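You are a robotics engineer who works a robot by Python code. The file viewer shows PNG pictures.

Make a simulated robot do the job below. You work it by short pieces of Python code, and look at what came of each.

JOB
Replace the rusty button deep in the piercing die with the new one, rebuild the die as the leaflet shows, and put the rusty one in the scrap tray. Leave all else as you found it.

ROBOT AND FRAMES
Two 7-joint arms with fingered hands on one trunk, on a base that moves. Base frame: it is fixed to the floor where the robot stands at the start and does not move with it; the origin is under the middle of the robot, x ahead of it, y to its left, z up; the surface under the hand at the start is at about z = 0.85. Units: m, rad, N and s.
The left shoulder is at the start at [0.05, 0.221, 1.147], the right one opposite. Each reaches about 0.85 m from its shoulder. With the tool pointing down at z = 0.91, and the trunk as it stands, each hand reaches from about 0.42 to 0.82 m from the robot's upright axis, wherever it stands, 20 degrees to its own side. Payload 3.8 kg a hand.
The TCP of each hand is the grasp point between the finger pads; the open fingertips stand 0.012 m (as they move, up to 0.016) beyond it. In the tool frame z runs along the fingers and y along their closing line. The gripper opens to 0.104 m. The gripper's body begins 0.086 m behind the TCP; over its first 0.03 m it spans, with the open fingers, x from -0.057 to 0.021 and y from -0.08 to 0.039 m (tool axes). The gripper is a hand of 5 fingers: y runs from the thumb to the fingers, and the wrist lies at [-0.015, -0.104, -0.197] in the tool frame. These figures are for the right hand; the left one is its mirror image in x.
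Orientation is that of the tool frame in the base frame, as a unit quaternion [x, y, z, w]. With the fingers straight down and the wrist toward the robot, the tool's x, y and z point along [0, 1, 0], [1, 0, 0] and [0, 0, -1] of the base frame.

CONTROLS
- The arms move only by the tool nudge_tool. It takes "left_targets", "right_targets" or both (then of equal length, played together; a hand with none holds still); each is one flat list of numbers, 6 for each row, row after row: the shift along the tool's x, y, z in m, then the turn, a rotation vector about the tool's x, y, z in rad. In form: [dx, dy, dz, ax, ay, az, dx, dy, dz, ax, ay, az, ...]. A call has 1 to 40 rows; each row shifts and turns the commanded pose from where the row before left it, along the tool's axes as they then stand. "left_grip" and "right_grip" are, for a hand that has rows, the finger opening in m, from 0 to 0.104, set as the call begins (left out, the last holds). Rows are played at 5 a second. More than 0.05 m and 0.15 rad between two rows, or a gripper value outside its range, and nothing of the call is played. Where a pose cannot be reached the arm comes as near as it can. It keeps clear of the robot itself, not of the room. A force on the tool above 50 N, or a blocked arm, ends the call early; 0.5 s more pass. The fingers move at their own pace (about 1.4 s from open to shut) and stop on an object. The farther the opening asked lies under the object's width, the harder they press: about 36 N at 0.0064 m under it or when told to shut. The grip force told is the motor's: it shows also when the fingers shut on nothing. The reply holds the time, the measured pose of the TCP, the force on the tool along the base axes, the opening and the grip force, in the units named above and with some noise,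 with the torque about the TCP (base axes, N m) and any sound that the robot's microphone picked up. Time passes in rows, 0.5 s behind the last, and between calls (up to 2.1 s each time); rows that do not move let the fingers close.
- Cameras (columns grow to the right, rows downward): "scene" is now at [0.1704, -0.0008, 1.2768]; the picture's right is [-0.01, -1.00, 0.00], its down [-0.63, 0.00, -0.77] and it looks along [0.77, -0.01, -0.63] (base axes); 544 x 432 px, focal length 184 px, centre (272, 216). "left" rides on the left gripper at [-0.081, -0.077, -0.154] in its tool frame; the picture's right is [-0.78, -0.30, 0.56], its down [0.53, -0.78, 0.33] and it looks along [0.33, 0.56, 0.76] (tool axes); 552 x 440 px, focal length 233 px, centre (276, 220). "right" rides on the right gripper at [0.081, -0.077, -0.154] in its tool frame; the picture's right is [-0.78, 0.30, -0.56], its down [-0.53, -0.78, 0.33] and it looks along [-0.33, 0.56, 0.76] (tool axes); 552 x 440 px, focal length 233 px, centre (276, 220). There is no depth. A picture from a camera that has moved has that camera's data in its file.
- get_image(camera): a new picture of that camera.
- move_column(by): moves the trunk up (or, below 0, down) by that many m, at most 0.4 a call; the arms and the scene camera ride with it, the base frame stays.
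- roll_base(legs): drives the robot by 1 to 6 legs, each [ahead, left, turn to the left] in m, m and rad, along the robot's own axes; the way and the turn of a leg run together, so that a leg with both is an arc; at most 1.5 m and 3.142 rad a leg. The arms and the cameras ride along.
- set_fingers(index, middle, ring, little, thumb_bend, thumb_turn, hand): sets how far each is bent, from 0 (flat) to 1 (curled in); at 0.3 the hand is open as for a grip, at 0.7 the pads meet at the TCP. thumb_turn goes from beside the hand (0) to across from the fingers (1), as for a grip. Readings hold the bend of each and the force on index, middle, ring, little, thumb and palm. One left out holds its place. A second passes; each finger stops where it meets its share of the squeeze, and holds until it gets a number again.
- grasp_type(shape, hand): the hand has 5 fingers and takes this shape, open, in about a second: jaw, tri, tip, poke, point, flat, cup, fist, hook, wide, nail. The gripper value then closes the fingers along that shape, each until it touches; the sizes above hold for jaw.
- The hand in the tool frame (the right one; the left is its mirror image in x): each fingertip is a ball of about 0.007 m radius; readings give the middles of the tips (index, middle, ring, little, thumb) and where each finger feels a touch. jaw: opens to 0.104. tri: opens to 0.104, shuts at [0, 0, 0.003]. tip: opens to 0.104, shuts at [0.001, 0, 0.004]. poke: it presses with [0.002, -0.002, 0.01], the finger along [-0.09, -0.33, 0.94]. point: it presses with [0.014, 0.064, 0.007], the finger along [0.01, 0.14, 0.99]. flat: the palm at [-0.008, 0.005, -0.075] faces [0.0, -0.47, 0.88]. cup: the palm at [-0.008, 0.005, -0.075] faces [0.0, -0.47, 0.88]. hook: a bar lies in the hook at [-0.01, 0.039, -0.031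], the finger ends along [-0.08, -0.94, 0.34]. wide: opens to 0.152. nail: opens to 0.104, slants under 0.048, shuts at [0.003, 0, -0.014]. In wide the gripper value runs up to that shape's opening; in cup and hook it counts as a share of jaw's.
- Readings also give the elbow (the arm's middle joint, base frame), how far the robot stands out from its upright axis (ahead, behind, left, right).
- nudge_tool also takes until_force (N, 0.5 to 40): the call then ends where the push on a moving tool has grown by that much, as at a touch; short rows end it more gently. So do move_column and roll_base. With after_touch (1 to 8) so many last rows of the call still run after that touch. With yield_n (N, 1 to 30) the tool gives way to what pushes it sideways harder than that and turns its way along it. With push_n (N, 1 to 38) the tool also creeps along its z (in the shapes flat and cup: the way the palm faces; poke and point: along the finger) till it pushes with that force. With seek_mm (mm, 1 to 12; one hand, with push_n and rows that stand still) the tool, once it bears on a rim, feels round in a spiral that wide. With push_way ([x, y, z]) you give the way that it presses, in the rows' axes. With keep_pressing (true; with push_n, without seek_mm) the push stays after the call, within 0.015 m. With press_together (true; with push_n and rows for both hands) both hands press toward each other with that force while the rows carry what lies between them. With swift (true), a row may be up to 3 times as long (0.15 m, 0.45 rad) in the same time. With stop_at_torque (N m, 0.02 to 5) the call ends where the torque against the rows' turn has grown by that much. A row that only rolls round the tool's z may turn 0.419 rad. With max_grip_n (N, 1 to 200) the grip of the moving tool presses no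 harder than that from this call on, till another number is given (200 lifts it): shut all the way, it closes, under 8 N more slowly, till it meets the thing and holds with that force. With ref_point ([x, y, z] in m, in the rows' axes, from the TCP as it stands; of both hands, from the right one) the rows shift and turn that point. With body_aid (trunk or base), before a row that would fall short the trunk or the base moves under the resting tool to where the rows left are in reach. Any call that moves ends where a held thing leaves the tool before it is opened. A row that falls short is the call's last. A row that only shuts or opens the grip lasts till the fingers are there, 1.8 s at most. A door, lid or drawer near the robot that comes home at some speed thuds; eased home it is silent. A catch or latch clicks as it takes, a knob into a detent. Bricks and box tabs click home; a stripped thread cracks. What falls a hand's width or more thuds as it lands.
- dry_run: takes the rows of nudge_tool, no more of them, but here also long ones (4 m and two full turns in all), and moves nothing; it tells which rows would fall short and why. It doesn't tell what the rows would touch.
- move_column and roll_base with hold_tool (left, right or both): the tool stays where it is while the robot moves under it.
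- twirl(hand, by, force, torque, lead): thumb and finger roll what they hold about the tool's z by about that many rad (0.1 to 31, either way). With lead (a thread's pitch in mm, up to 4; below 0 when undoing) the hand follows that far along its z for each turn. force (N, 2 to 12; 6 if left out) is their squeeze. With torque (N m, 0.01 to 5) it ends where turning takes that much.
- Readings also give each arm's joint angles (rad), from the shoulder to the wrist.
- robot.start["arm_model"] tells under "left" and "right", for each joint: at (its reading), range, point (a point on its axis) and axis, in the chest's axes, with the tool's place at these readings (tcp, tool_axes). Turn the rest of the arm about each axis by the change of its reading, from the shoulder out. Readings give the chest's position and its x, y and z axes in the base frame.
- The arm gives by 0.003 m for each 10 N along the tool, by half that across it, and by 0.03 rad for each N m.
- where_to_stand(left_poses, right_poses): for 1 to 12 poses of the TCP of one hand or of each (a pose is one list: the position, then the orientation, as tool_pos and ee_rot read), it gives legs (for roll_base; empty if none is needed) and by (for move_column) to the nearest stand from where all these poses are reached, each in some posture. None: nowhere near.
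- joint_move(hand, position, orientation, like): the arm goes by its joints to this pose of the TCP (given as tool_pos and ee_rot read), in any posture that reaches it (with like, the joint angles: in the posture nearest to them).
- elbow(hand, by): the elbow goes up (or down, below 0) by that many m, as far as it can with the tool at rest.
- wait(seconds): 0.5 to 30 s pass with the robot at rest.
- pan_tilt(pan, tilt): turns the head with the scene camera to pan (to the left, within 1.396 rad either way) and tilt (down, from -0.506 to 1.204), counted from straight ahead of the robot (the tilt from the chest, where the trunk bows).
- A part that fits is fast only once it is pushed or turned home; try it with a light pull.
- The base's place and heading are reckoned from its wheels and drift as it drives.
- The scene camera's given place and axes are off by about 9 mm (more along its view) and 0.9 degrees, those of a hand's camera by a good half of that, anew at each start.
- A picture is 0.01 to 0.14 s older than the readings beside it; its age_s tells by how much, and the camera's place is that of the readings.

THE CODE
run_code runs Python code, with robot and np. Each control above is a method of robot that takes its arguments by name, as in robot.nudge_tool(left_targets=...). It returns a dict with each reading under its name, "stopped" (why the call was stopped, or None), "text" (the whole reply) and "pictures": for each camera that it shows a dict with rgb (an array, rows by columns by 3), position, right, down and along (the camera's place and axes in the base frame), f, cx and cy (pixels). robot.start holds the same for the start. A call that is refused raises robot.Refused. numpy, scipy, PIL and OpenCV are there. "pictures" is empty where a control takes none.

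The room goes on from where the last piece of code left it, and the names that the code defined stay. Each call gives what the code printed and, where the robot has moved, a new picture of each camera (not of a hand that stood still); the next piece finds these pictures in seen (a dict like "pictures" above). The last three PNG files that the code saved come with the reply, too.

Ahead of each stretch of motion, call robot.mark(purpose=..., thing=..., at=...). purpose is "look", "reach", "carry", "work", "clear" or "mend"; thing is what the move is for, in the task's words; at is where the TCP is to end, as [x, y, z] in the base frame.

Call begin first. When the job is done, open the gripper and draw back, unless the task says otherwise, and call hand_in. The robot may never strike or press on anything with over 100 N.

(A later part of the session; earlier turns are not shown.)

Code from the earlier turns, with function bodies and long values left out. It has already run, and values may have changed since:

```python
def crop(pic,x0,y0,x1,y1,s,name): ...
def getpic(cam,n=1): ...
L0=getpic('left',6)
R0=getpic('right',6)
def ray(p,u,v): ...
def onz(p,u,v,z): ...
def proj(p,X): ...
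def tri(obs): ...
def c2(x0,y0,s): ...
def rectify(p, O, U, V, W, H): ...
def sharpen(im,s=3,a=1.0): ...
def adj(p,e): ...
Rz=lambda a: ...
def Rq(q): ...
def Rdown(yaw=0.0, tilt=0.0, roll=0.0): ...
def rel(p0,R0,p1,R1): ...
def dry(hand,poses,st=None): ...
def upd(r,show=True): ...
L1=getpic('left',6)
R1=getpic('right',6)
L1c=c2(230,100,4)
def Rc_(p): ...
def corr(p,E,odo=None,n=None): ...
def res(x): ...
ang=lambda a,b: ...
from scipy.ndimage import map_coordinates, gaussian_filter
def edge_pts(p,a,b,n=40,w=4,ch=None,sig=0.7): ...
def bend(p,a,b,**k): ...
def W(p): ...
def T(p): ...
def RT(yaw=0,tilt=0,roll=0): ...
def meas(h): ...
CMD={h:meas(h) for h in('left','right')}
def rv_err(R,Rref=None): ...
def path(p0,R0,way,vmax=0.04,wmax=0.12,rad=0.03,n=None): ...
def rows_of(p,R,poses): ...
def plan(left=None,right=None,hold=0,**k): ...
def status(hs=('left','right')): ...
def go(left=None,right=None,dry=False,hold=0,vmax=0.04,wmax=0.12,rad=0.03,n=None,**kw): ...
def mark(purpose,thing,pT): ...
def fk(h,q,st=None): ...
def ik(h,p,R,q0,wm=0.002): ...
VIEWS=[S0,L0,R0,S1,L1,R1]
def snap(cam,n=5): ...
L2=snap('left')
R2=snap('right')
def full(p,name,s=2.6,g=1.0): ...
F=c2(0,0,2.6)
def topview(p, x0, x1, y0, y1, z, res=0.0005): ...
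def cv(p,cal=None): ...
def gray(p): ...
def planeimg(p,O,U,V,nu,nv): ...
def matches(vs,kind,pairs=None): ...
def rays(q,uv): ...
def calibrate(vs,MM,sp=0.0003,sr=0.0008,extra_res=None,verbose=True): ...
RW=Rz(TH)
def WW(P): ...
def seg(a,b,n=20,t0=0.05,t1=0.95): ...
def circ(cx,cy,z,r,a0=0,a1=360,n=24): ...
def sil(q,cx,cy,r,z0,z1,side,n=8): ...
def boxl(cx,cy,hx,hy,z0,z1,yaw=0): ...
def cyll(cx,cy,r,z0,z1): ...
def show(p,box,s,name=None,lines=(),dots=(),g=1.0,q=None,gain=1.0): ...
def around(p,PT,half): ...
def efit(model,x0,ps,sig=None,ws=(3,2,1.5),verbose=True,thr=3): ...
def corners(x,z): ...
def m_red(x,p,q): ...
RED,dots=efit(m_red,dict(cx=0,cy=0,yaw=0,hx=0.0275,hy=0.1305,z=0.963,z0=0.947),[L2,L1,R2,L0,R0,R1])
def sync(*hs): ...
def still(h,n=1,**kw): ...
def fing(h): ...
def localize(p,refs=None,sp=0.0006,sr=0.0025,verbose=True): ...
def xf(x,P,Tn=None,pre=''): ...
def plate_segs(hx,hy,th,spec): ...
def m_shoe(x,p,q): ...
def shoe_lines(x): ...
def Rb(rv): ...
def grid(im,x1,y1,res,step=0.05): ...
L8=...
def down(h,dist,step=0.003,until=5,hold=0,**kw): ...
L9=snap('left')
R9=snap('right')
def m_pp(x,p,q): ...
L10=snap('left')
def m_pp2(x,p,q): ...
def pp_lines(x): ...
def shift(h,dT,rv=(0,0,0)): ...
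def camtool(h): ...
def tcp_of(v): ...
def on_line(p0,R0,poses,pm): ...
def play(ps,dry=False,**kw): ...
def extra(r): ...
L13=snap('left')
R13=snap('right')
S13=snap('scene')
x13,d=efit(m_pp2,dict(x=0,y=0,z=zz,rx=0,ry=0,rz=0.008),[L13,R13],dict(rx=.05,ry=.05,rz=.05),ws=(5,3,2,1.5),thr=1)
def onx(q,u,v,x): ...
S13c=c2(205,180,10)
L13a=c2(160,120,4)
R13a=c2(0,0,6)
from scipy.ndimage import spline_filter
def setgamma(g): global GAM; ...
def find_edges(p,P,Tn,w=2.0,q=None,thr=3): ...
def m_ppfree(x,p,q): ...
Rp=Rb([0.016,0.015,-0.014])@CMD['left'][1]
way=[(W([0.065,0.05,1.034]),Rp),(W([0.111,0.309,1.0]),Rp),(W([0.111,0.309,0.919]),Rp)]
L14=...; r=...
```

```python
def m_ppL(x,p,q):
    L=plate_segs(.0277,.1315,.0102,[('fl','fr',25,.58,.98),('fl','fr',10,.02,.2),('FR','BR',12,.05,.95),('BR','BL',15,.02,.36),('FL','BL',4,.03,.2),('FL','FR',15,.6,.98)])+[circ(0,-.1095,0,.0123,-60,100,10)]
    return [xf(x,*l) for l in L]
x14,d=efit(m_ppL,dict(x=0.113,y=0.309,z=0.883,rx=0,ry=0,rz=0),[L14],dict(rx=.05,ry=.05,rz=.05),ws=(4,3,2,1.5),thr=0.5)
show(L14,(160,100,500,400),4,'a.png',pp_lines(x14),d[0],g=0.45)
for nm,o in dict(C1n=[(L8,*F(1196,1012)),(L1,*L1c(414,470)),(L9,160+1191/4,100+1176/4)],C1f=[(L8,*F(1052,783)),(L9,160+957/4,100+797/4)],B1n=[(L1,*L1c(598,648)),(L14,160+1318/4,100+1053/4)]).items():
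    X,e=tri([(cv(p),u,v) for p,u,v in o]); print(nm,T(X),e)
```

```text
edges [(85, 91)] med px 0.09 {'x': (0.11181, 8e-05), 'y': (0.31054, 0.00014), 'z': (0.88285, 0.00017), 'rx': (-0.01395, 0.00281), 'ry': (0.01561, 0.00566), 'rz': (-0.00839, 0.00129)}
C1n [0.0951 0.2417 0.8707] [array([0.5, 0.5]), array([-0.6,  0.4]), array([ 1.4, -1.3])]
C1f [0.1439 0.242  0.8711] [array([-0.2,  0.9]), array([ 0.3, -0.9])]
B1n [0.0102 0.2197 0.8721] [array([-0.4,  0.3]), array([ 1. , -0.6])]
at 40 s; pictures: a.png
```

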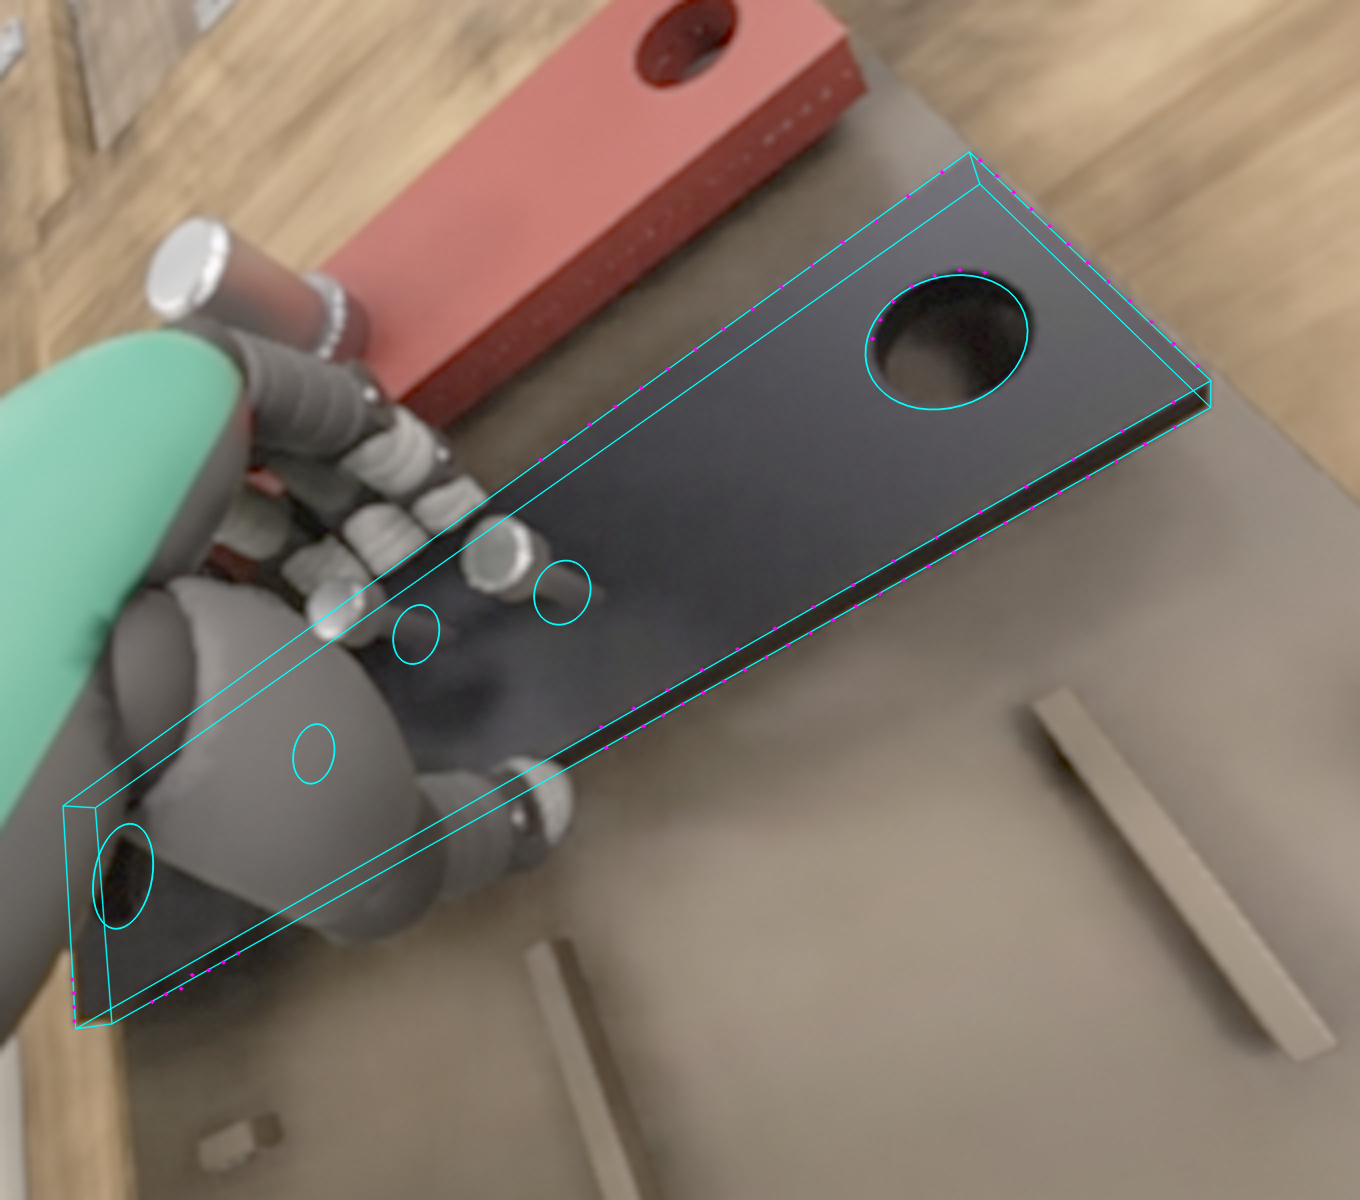

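```python
tgt=shift('left',[0,0,-0.003],[0.003,0,0])
r=play({'left':[shift('left',[0,0,-0.0015],[0.002,0,0]),tgt,tgt,tgt]}); fing('left')
```

```text
t 40.4 stopped: None {'left_mean force': [0.5, -0.72, -5.11], 'right_mean force': [0.02, -0.16, 0.13]}
left T [0.1104 0.3082 0.8828] rot [ 0.0266  0.0107 -0.0154] | meas-cmd [-0.0006 -0.0008  0.0027] [-0.0034 -0.0043  0.0017]
   F [-0.482   0.4094 -4.8   ] M [-0.0576 -0.0092 -0.1   ] w 0.0435 gf 36.2 jaw ff [18.0, 10.5, 5.4, 0.0, 33.5, 0.0] q [1.122, 0.998, -0.97, 1.6, 0.934, -1.115, 0.534] elb [-0.2936  0.4508  1.0609]
tips [[-0.0057, 0.0357, 0.0044], [0.0108, 0.0366, 0.0026], [0.0263, 0.0357, 0.0001], [0.0438, 0.0315, -0.0124], [-0.0002, -0.029, 0.003]] touch [[-0.005, 0.0316, 0.0042], [0.011, 0.0318, 0.0034], [0.0264, 0.0313, -0.0003], None, [0.0002, -0.0241, 0.0033]] bend [0.48, 0.48, 0.48, 0.53, 0.55, 1.0]
at 40 s; pictures: scene
```

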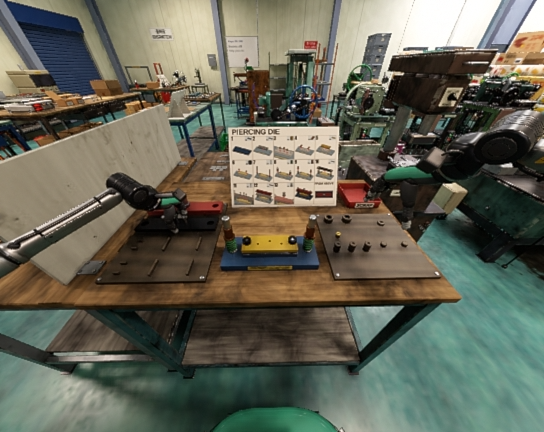

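```python
mark('clear','punch plate',[0.111,0.309,0.882])
tgt=shift('left',[0,0,0.001])
r=play({'left':[CMD['left'],tgt,tgt]},left_grip=0.072); fing('left')
PP_AT=meas('left')
L15=snap('left')
x15,d=efit(m_ppL,x14,[L15],dict(rx=.02,ry=.02,rz=.05),ws=(4,3,2,1.5),thr=0.5)
show(L15,(160,100,500,400),4,'a.png',pp_lines(x15),d[0],g=0.45)
R15=snap('right'); localize(R15); show(R15,(0,0,200,240),6,'b.png',g=0.55)
```

```text
t 43.9 stopped: None {}
left T [0.1101 0.3089 0.8785] rot [ 0.0282  0.0118 -0.0126] | meas-cmd [-0.0009 -0.0001 -0.0026] [-0.0018 -0.0032  0.0045]
   F [-0.7251 -0.4629  0.1   ] M [-0.0075 -0.0186  0.05  ] w 0.0709 gf 0.0 jaw ff [0.0, 0.0, 0.0, 0.0, 0.1, 0.1] q [1.117, 0.995, -0.972, 1.597, 0.929, -1.112, 0.534] elb [-0.2955  0.448   1.0586]
tips [[-0.0059, 0.0427, 0.0045], [0.0111, 0.0438, 0.0048], [0.027, 0.044, 0.0003], [0.043, 0.0447, -0.013], [0.0003, -0.0445, 0.0027]] touch None bend [0.42, 0.42, 0.42, 0.42, 0.44, 0.99]
edges [(88, 91)] med px 0.07 {'x': (0.1115, 8e-05), 'y': (0.3111, 0.00013), 'z': (0.88334, 0.00016), 'rx': (-0.01095, 0.00257), 'ry': (0.011, 0.00521), 'rz': (-0.00205, 0.00117)}
loc right 422 529 dpos [-0.      0.0002  0.0001] drot [ 0.0013 -0.     -0.0012] rms 0.45
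at 44 s; pictures: scene, left, a.png, b.png
```

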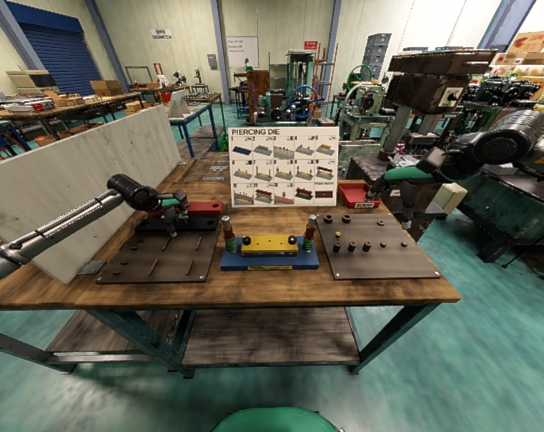

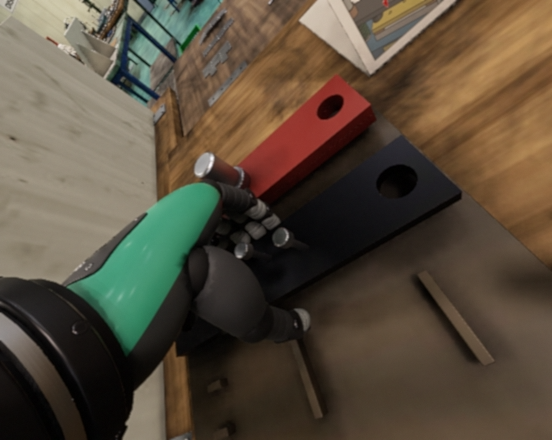

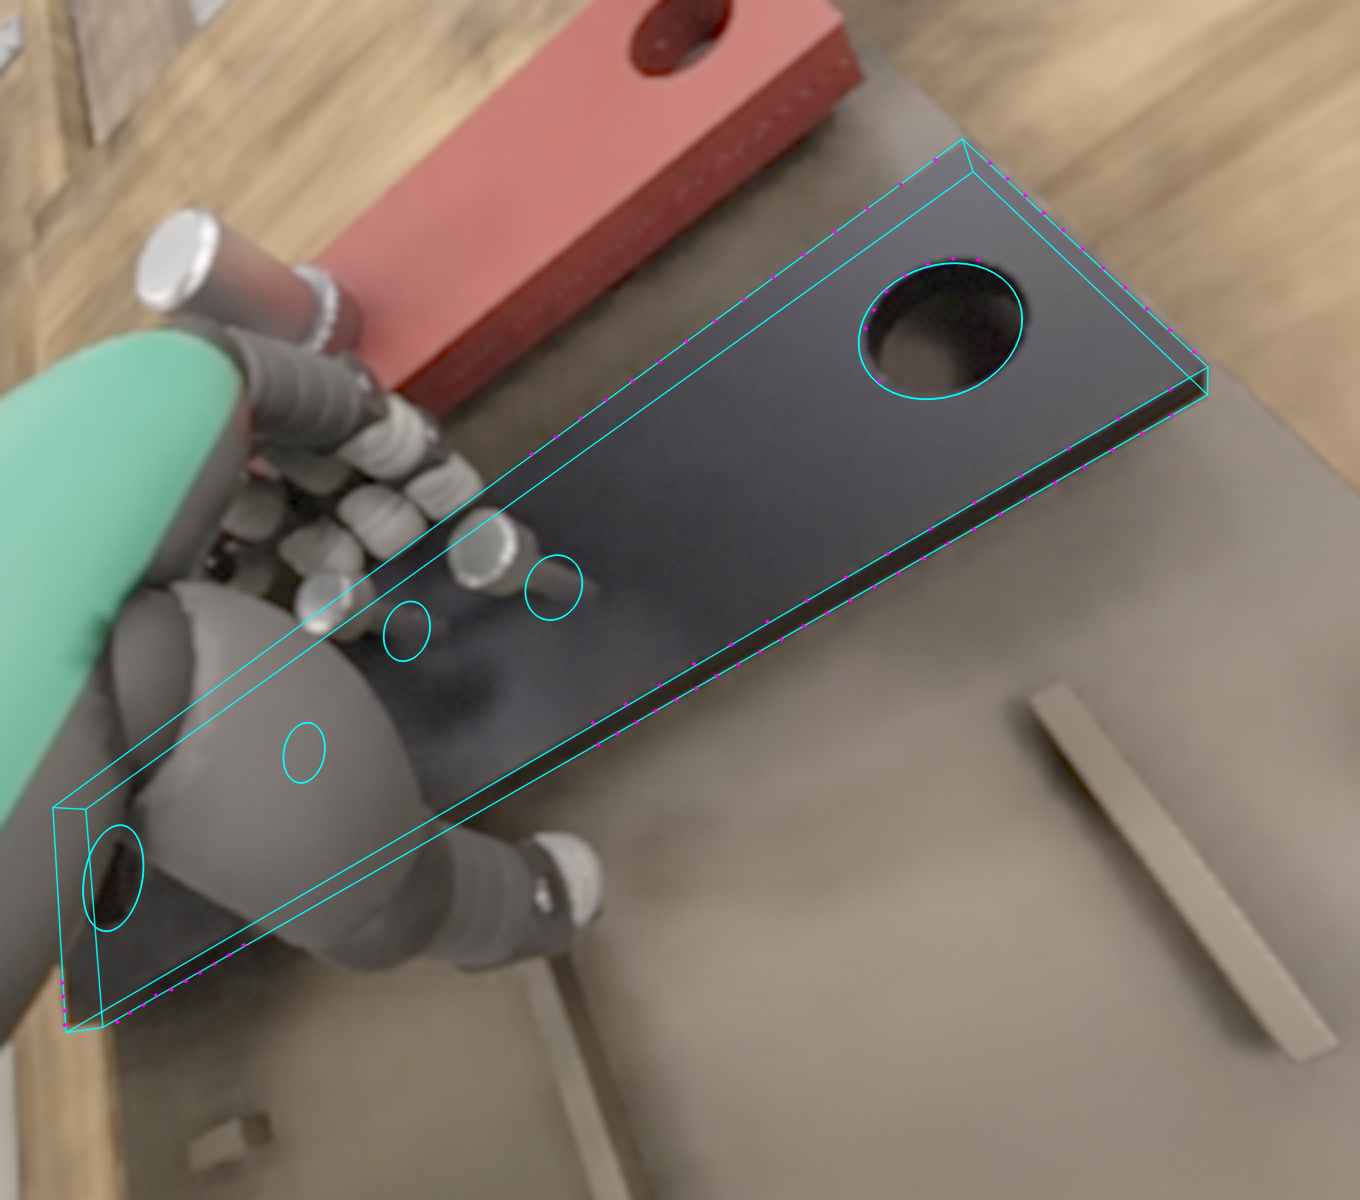

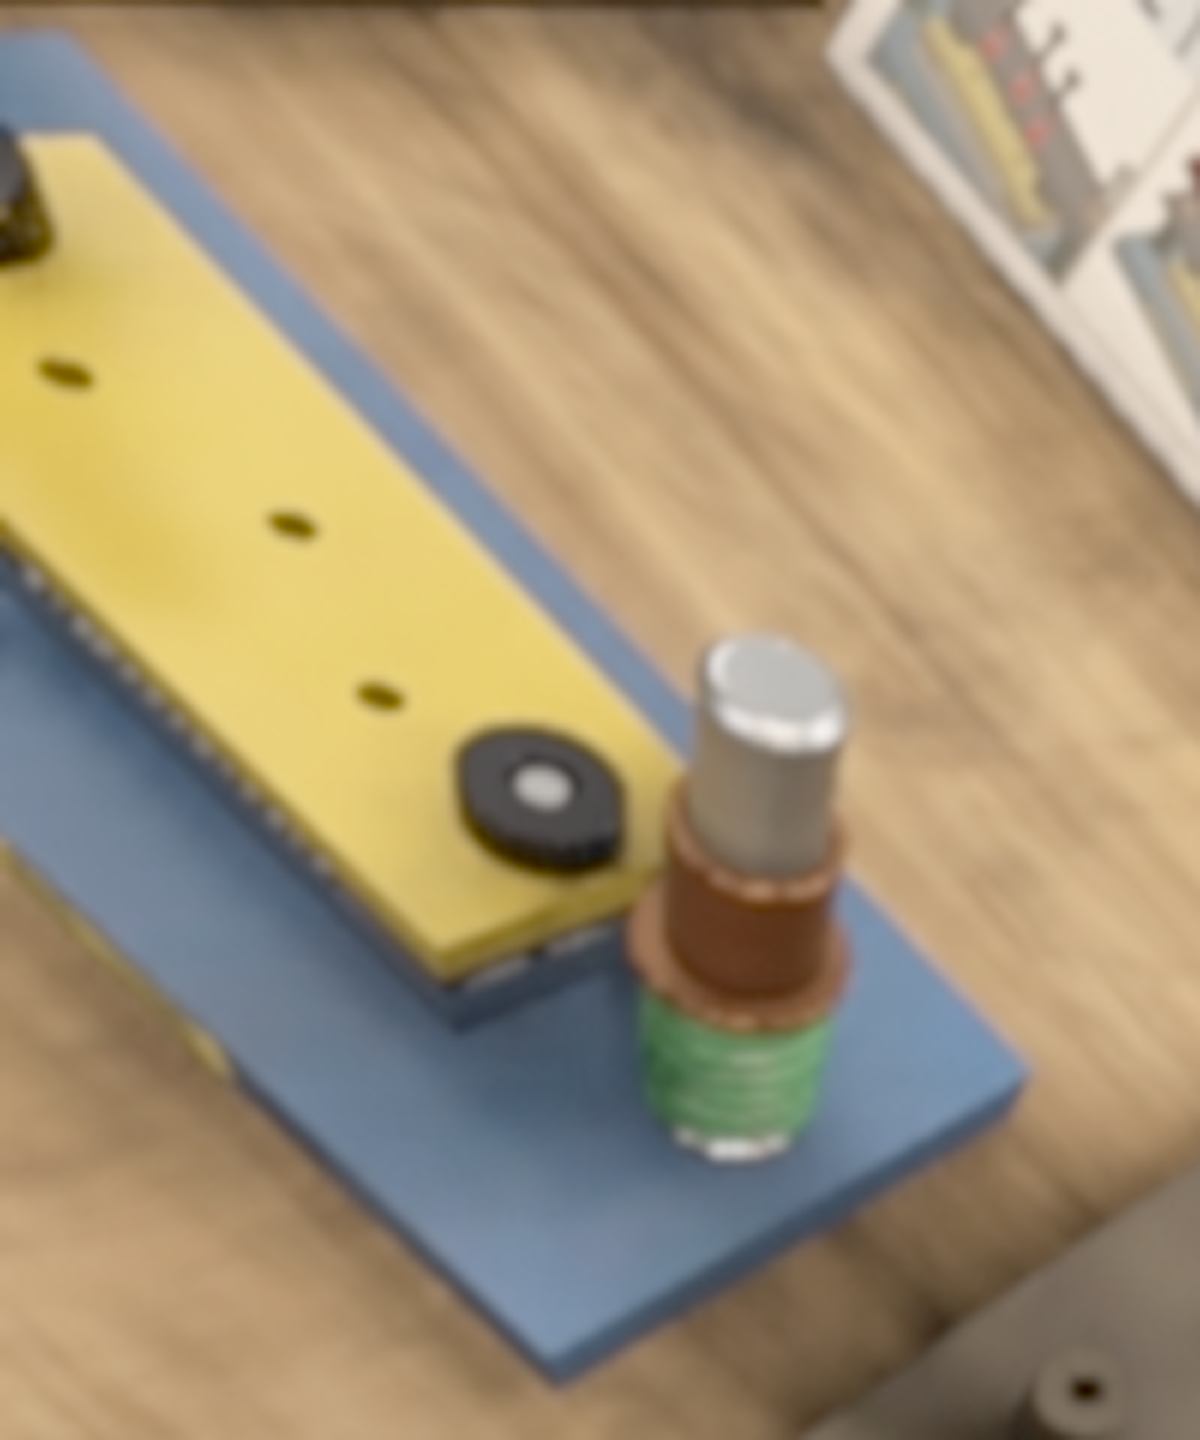

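```python
def m_strip(x,p,q):
    FL,FR,BR,BL=corners(x,x['z']); fl,fr,br,bl=corners(x,x['z0'])
    if p is R15: return [seg(BR,BL,25,.1,.95),seg(BL,FL,5,.05,.3),seg(fl,fr,12,.45,.95),seg(FR,BR,6,.05,.6),seg(fr,br,6,.1,.6)]
    if p is L13: return [seg(FL,FR,20),seg(FR,BR,8,.05,.7),seg(FL,BL,4,.05,.3)]
STR,d=efit(m_strip,dict(cx=0,cy=0,yaw=0,hx=0.027,hy=0.0785,z=0.907,z0=0.897),[R15,L13],thr=1)
def m_nut(x,p,q):
    if p is R15: return [circ(x['x'],x['y'],x['z'],x['r'],0,150,14),circ(x['x'],x['y'],x['z0'],x['r'],190,300,10),circ(x['x'],x['y'],x['zs'],x['rs'],0,360,14)]
    if p is L13: return [circ(x['x'],x['y'],x['z0'],x['r'],150,260,10),circ(x['x'],x['y'],x['zs'],x['rs'],0,360,14)]
NUT,d2=efit(m_nut,dict(x=0,y=-0.0635,z=0.917,z0=0.907,r=0.0105,zs=0.917,rs=0.003),[R15,L13],dict(z0=0.0003),thr=1)
Ls=boxl(STR['cx'],STR['cy'],STR['hx'],STR['hy'],STR['z0'],STR['z'],STR['yaw'])+cyll(NUT['x'],NUT['y'],NUT['r'],NUT['z0'],NUT['z'])
show(R15,(0,10,150,190),8,'b.png',Ls,np.r_[d[0],d2[0]],g=0.55); show(L13,(270,230,430,340),8,'a.png',Ls,np.r_[d[1],d2[1]],g=0.55)
way=[(W([0.11,0.309,0.96]),RT()),(W([0.05,0.17,1.03]),RT()),(W([0,-0.0635,1.025]),RT())]
r=go(left=way,dry=True)
r=go(left=way+[(W([0,-0.0635,0.915]),RT())],dry=True)
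```

```text
edges [(43, 54), (30, 32)] med px 0.05 {'cx': (0.00409, 0.00023), 'cy': (0.00387, 0.00032), 'yaw': (0.00049, 0.00123), 'hx': (0.03015, 0.00013), 'hy': (0.08086, 0.00026), 'z': (0.89343, 0.00068), 'z0': (0.8978, 0.0004)}
edges [(38, 38), (24, 24)] med px 0.09 {'x': (-0.00016, 0.00011), 'y': (-0.06334, 0.00011), 'z': (0.91848, 0.00038), 'z0': (0.90725, 0.00024), 'r': (0.01184, 0.00013), 'zs': (0.9174, 0.00029), 'rs': (0.0034, 6e-05)}
14 rows: every row is in reach
17 rows: every row is in reach
at 44 s; pictures: scene, b.png, a.png
```

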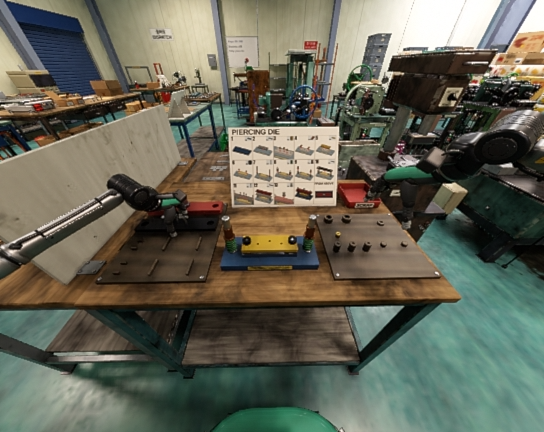

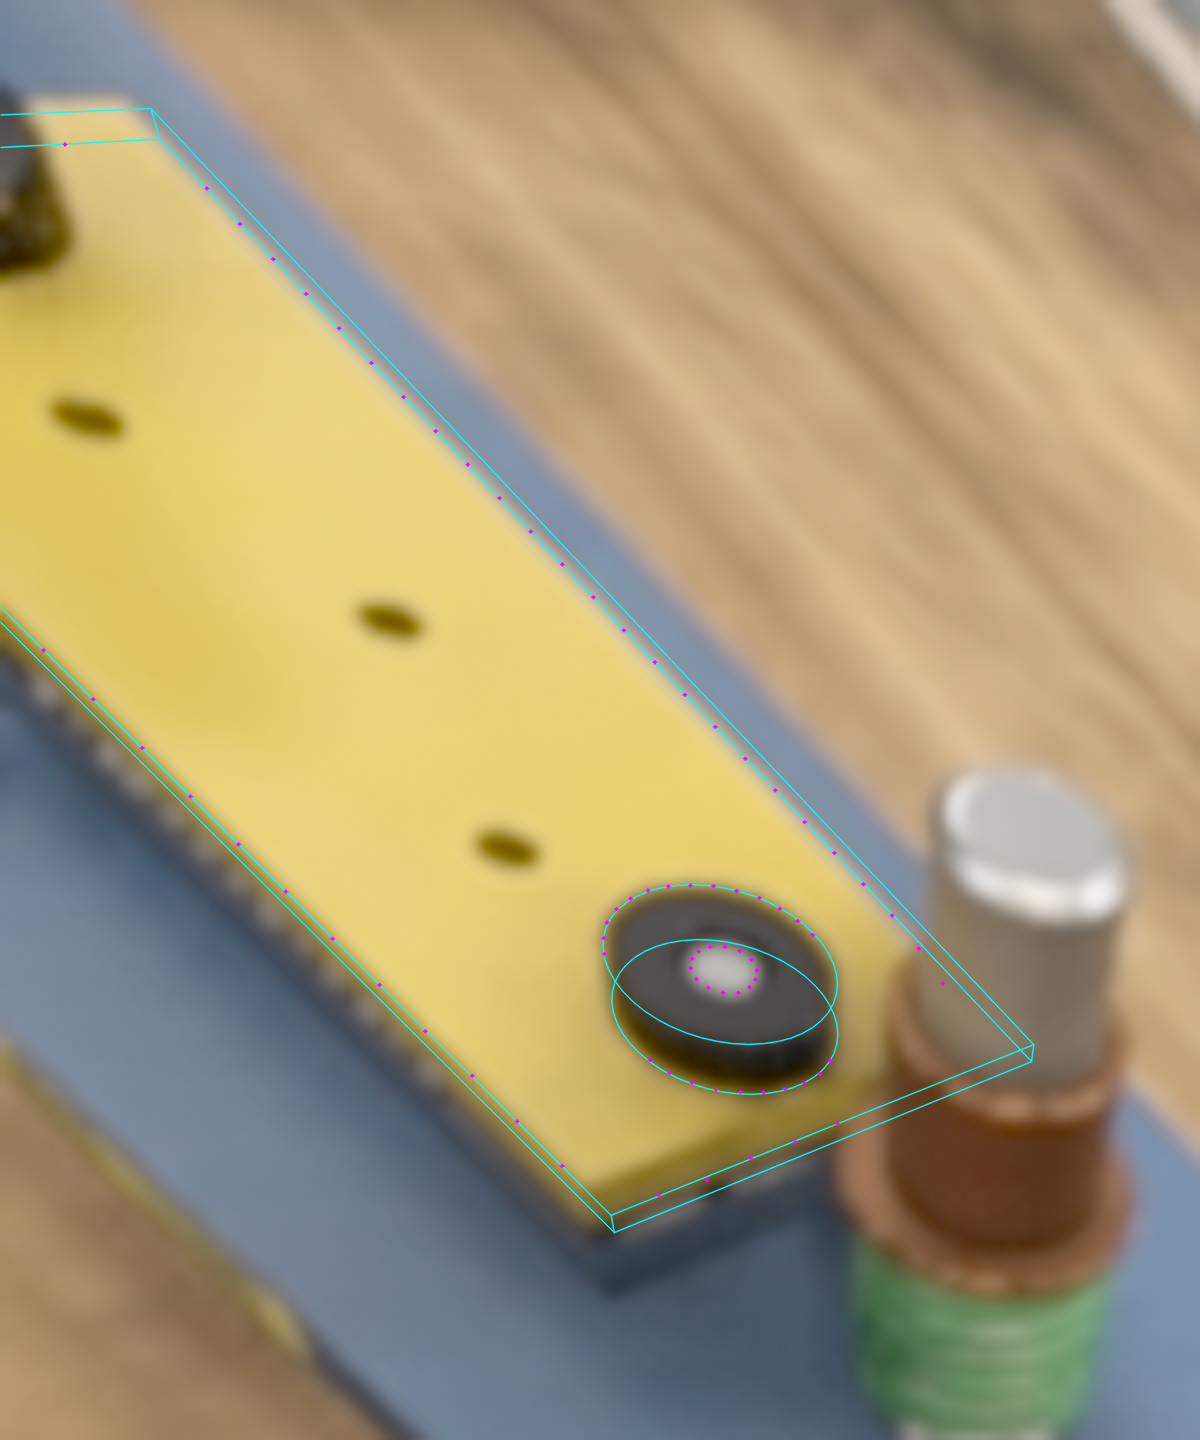

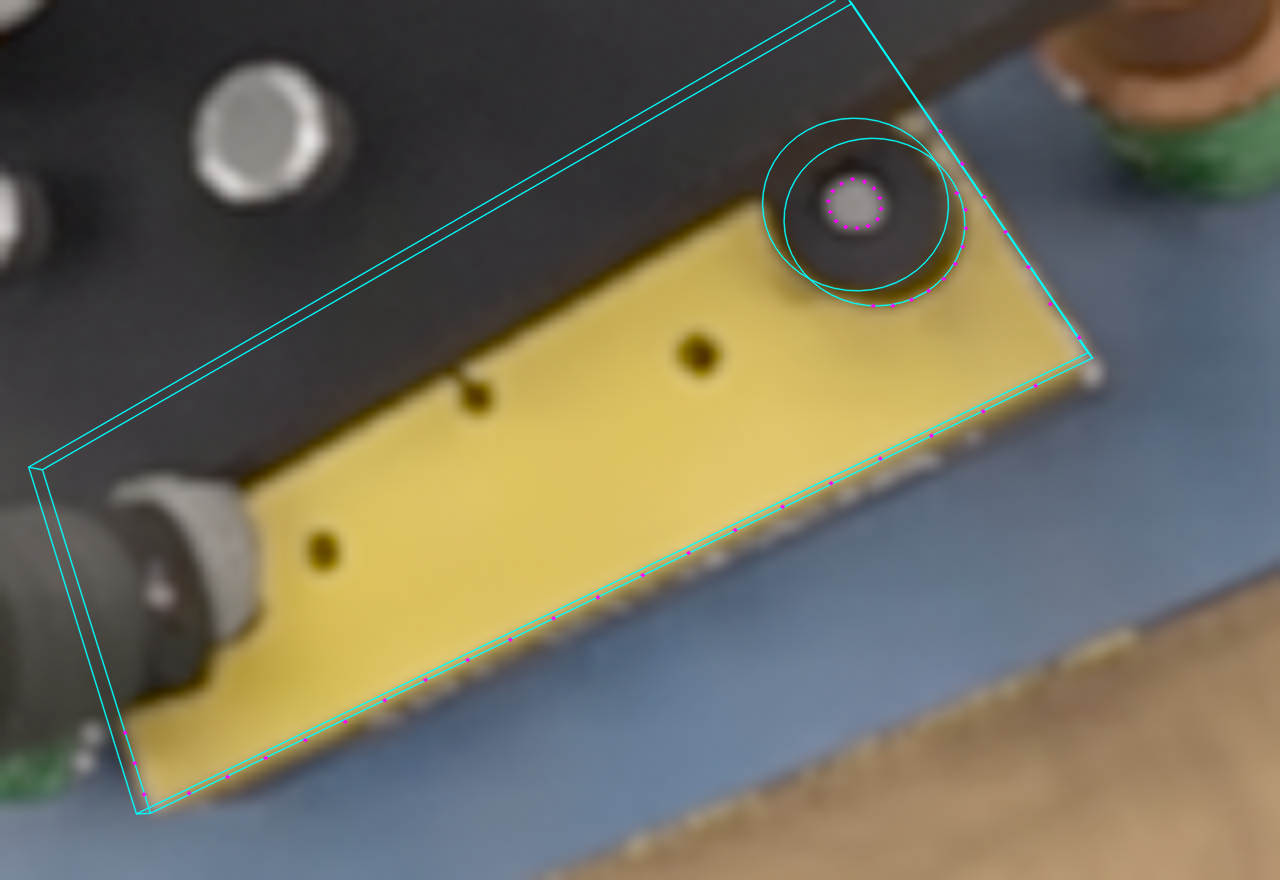

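```python
mark('reach','right stripper nut',[0,-0.0634,0.919])
r=go(left=way,vmax=0.038,rad=0.03)
r=upd(robot.grasp_type(shape='tip',hand='left'),show=False); status(['left']); fing('left')
L16=snap('left'); R16=snap('right'); S16=snap('scene'); localize(L16); localize(R16)
full(L16,'a.png'); show(L16,around(L16,[0,-0.02,0.91],90),7,'b.png',g=0.6); show(S16,(205,150,375,280),8,'c.png',g=0.6)
```

```text
t 47.2 stopped: None {}
left T [-0.0017 -0.0649  1.0232] rot [ 0.0056 -0.0011 -0.0026] | meas-cmd [-0.0017 -0.0014 -0.0018] [ 0.0056 -0.0011 -0.0026]
   F [0.5204 0.2218 0.1   ] M [0.0149 0.0371 0.01  ] w 0.0709 gf 0.1 jaw ff [0.0, 0.0, 0.0, 0.0, 0.0, 0.0] q [1.531, 0.213, -1.176, 1.754, 0.782, -1.819, 1.265] elb [-0.1626  0.254   1.1035]
left T [-0.0003 -0.0635  1.0231] rot [-0.0011  0.0017 -0.0026] | meas-cmd [-0.0003  0.     -0.0019] [-0.0011  0.0017 -0.0026]
   F [-0.6868  0.1684 -0.1   ] M [ 0.0018 -0.0223 -0.02  ] w 0.0977 gf 0.1 tip ff [0.0, 0.0, 0.0, 0.1, 0.0, 0.0] q [1.529, 0.216, -1.175, 1.758, 0.78, -1.817, 1.265] elb [-0.1638  0.2543  1.1018]
tips [[0.0, 0.059, 0.0017], [0.0091, -0.0023, -0.0452], [0.0248, -0.0076, -0.0505], [0.0356, -0.009, -0.0571], [0.0004, -0.0595, 0.0017]] touch None bend [0.3, 0.91, 0.92, 0.93, 0.35, 0.98]
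loc left 287 637 dpos [ 0.0003 -0.0004 -0.0009] drot [-0.0008 -0.0004 -0.0004] rms 0.49
loc right 413 525 dpos [-0.      0.0001 -0.    ] drot [ 0.0012 -0.0002 -0.0011] rms 0.45
at 54 s; pictures: scene, left, a.png, b.png, c.png
```

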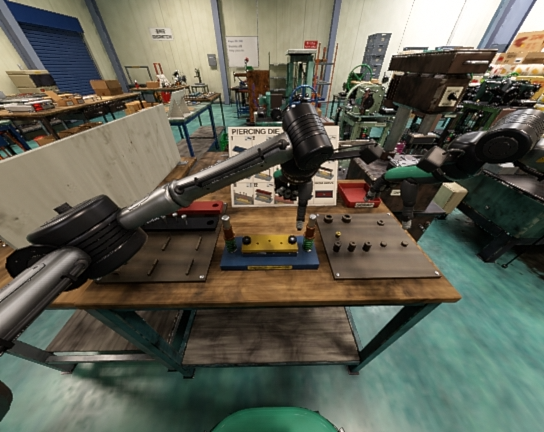

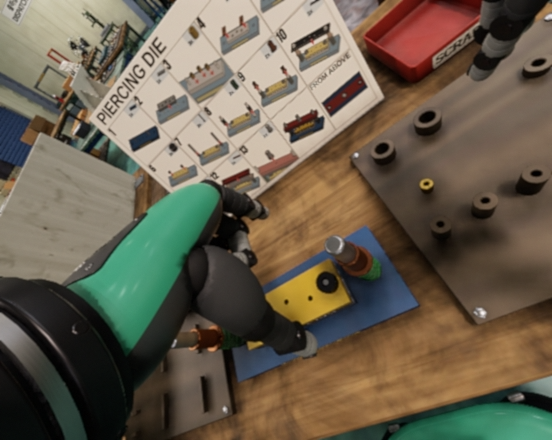

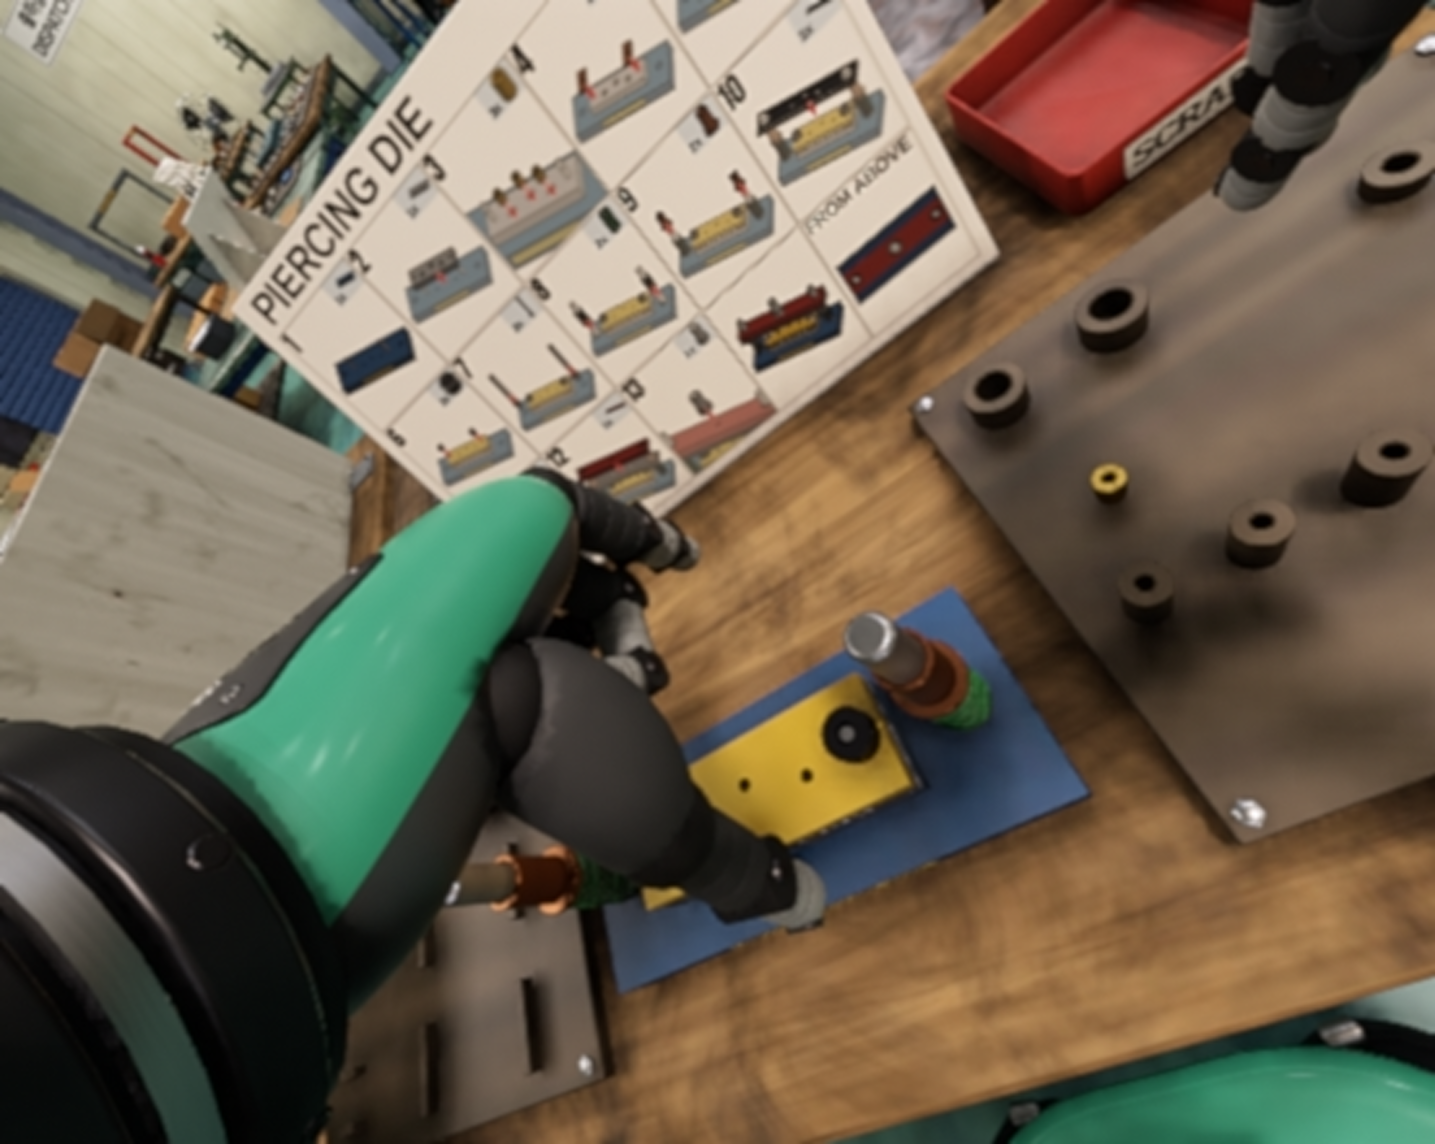

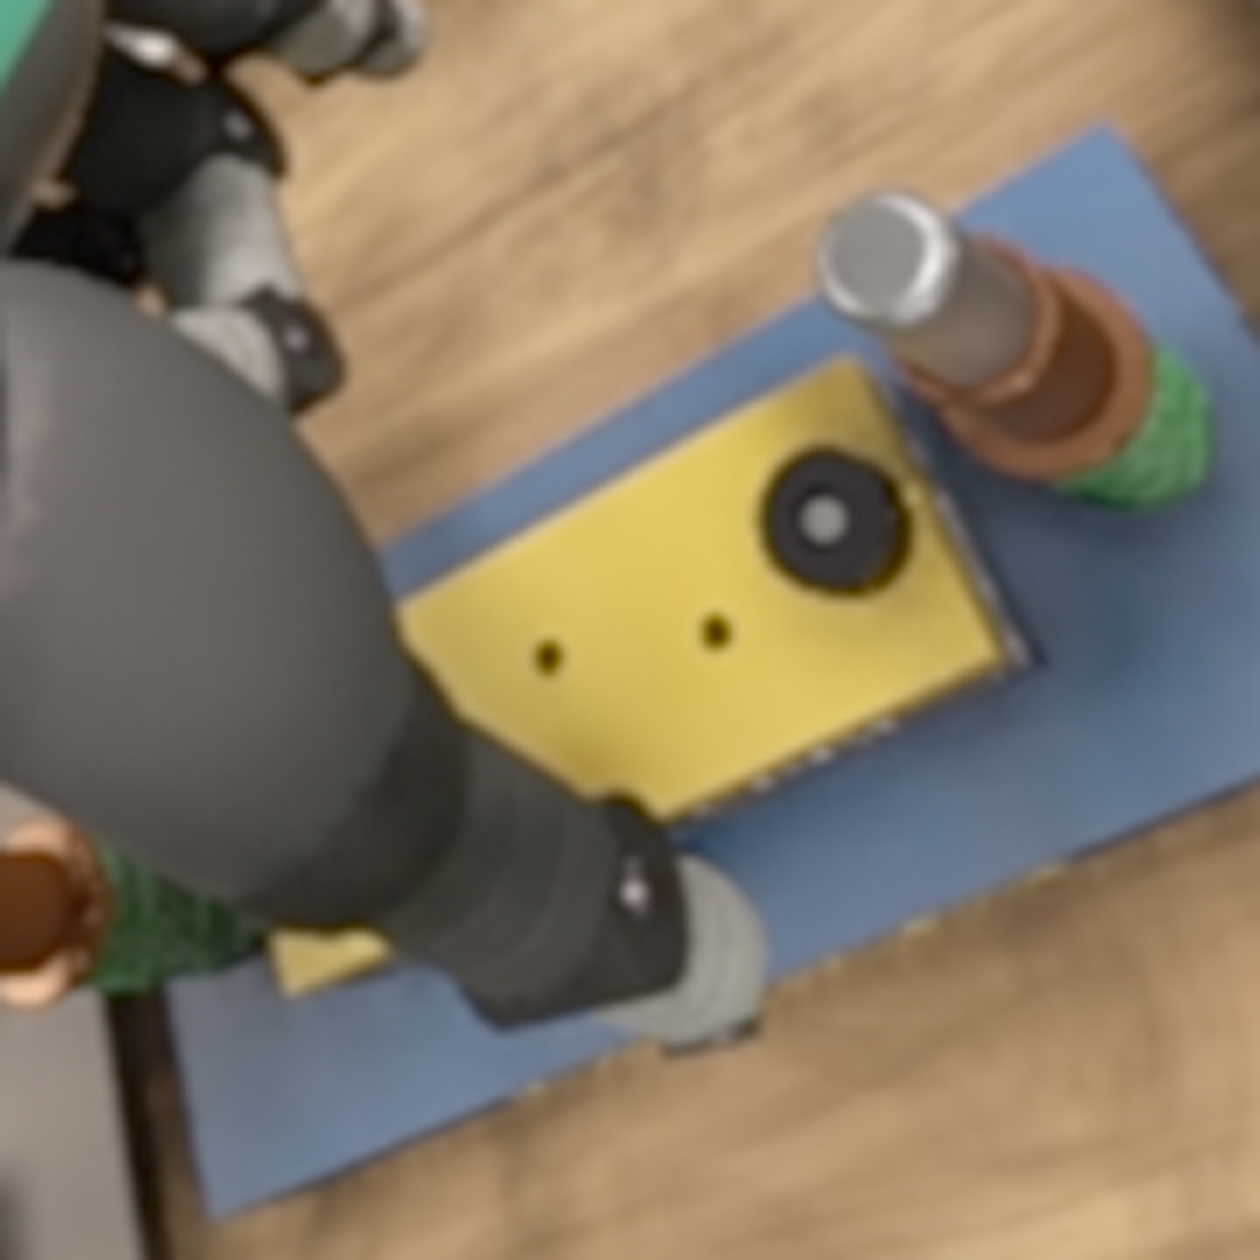

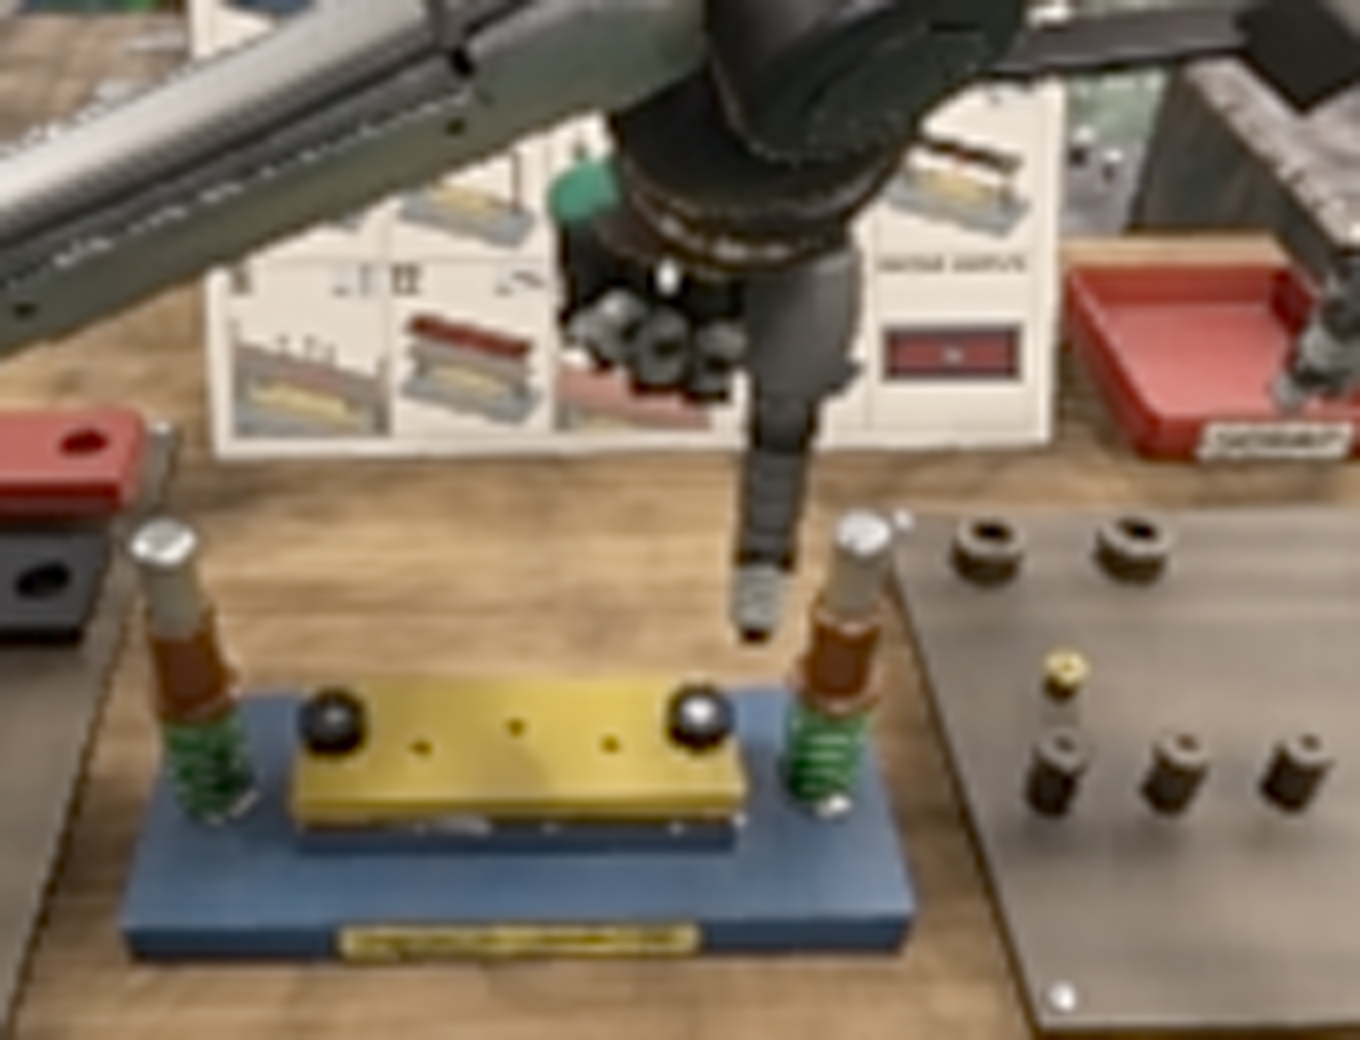

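```python
r=go(left=[(W([-0.0002,-0.0634,0.931]),RT())],vmax=0.025,left_grip=0.036,hold=1); fing('left')
L17=snap('left'); R17=snap('right'); localize(L17); localize(R17)
p,R=tcp_of(L17); print('cam tcp',T(p),rv_err(R))
def tipdots(v,h=None,pose=None):
    h=h or v['cam']; p,R=pose or tcp_of(v); tp=np.array(v['st'][h+'_fingertips'])[[0,4]]
    return [T(p+R@t) for t in tp]
def ball(v,c,r=0.007):
    o=T(cv(v)['position']); d=(c-o)/np.linalg.norm(c-o); a=np.cross(d,[0,0,1.]);a/=np.linalg.norm(a);b=np.cross(d,a); t=np.linspace(0,2*np.pi,40)[:,None]
    return c+r*(np.cos(t)*a+np.sin(t)*b)
tp=tipdots(L17); print(tp)
Ls=cyll(NUT['x'],NUT['y'],NUT['r'],NUT['z0'],NUT['z'])
show(L17,around(L17,[0,-0.063,0.92],70),9,'a.png',Ls+[ball(L17,c) for c in tp],g=0.6); show(R17,around(R17,[0,-0.063,0.92],70),9,'b.png',Ls+[ball(R17,c) for c in tp],g=0.6)
```

```text
t 57.4 stopped: None {}
left T [-0.0009 -0.063   0.9303] rot [-0.0011  0.0017 -0.0026] | meas-cmd [-0.0007  0.0004 -0.0007] [-0.0011  0.0017 -0.0026]
   F [-0.0171  0.7614  0.2   ] M [-0.0167 -0.0148 -0.02  ] w 0.0306 gf 0.0 tip ff [0.0, 0.1, 0.0, 0.1, 0.0, 0.1] q [1.386, 0.265, -1.302, 1.782, 0.648, -1.677, 1.325] elb [-0.1745  0.2716  1.0619]
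tips [[-0.0007, 0.0242, 0.0041], [0.0095, -0.0041, -0.0474], [0.0246, -0.0071, -0.0551], [0.0367, -0.0083, -0.0625], [0.001, -0.0258, 0.0034]] touch None bend [0.57, 0.93, 0.95, 0.96, 0.58, 1.0]
loc left 125 574 dpos [ 0.0001 -0.0003 -0.0009] drot [-0.0012 -0.0024 -0.0022] rms 0.59
loc right 235 533 dpos [-0.      0.0002  0.0001] drot [ 0.0014 -0.     -0.0011] rms 0.49
cam tcp [ 0.0004 -0.0627  0.9304] [-0.0003 -0.0021 -0.0045]
[array([ 0.0246, -0.0635,  0.9263]), array([-0.0254, -0.0616,  0.9269])]
at 57 s; pictures: scene, left, a.png, b.png
```

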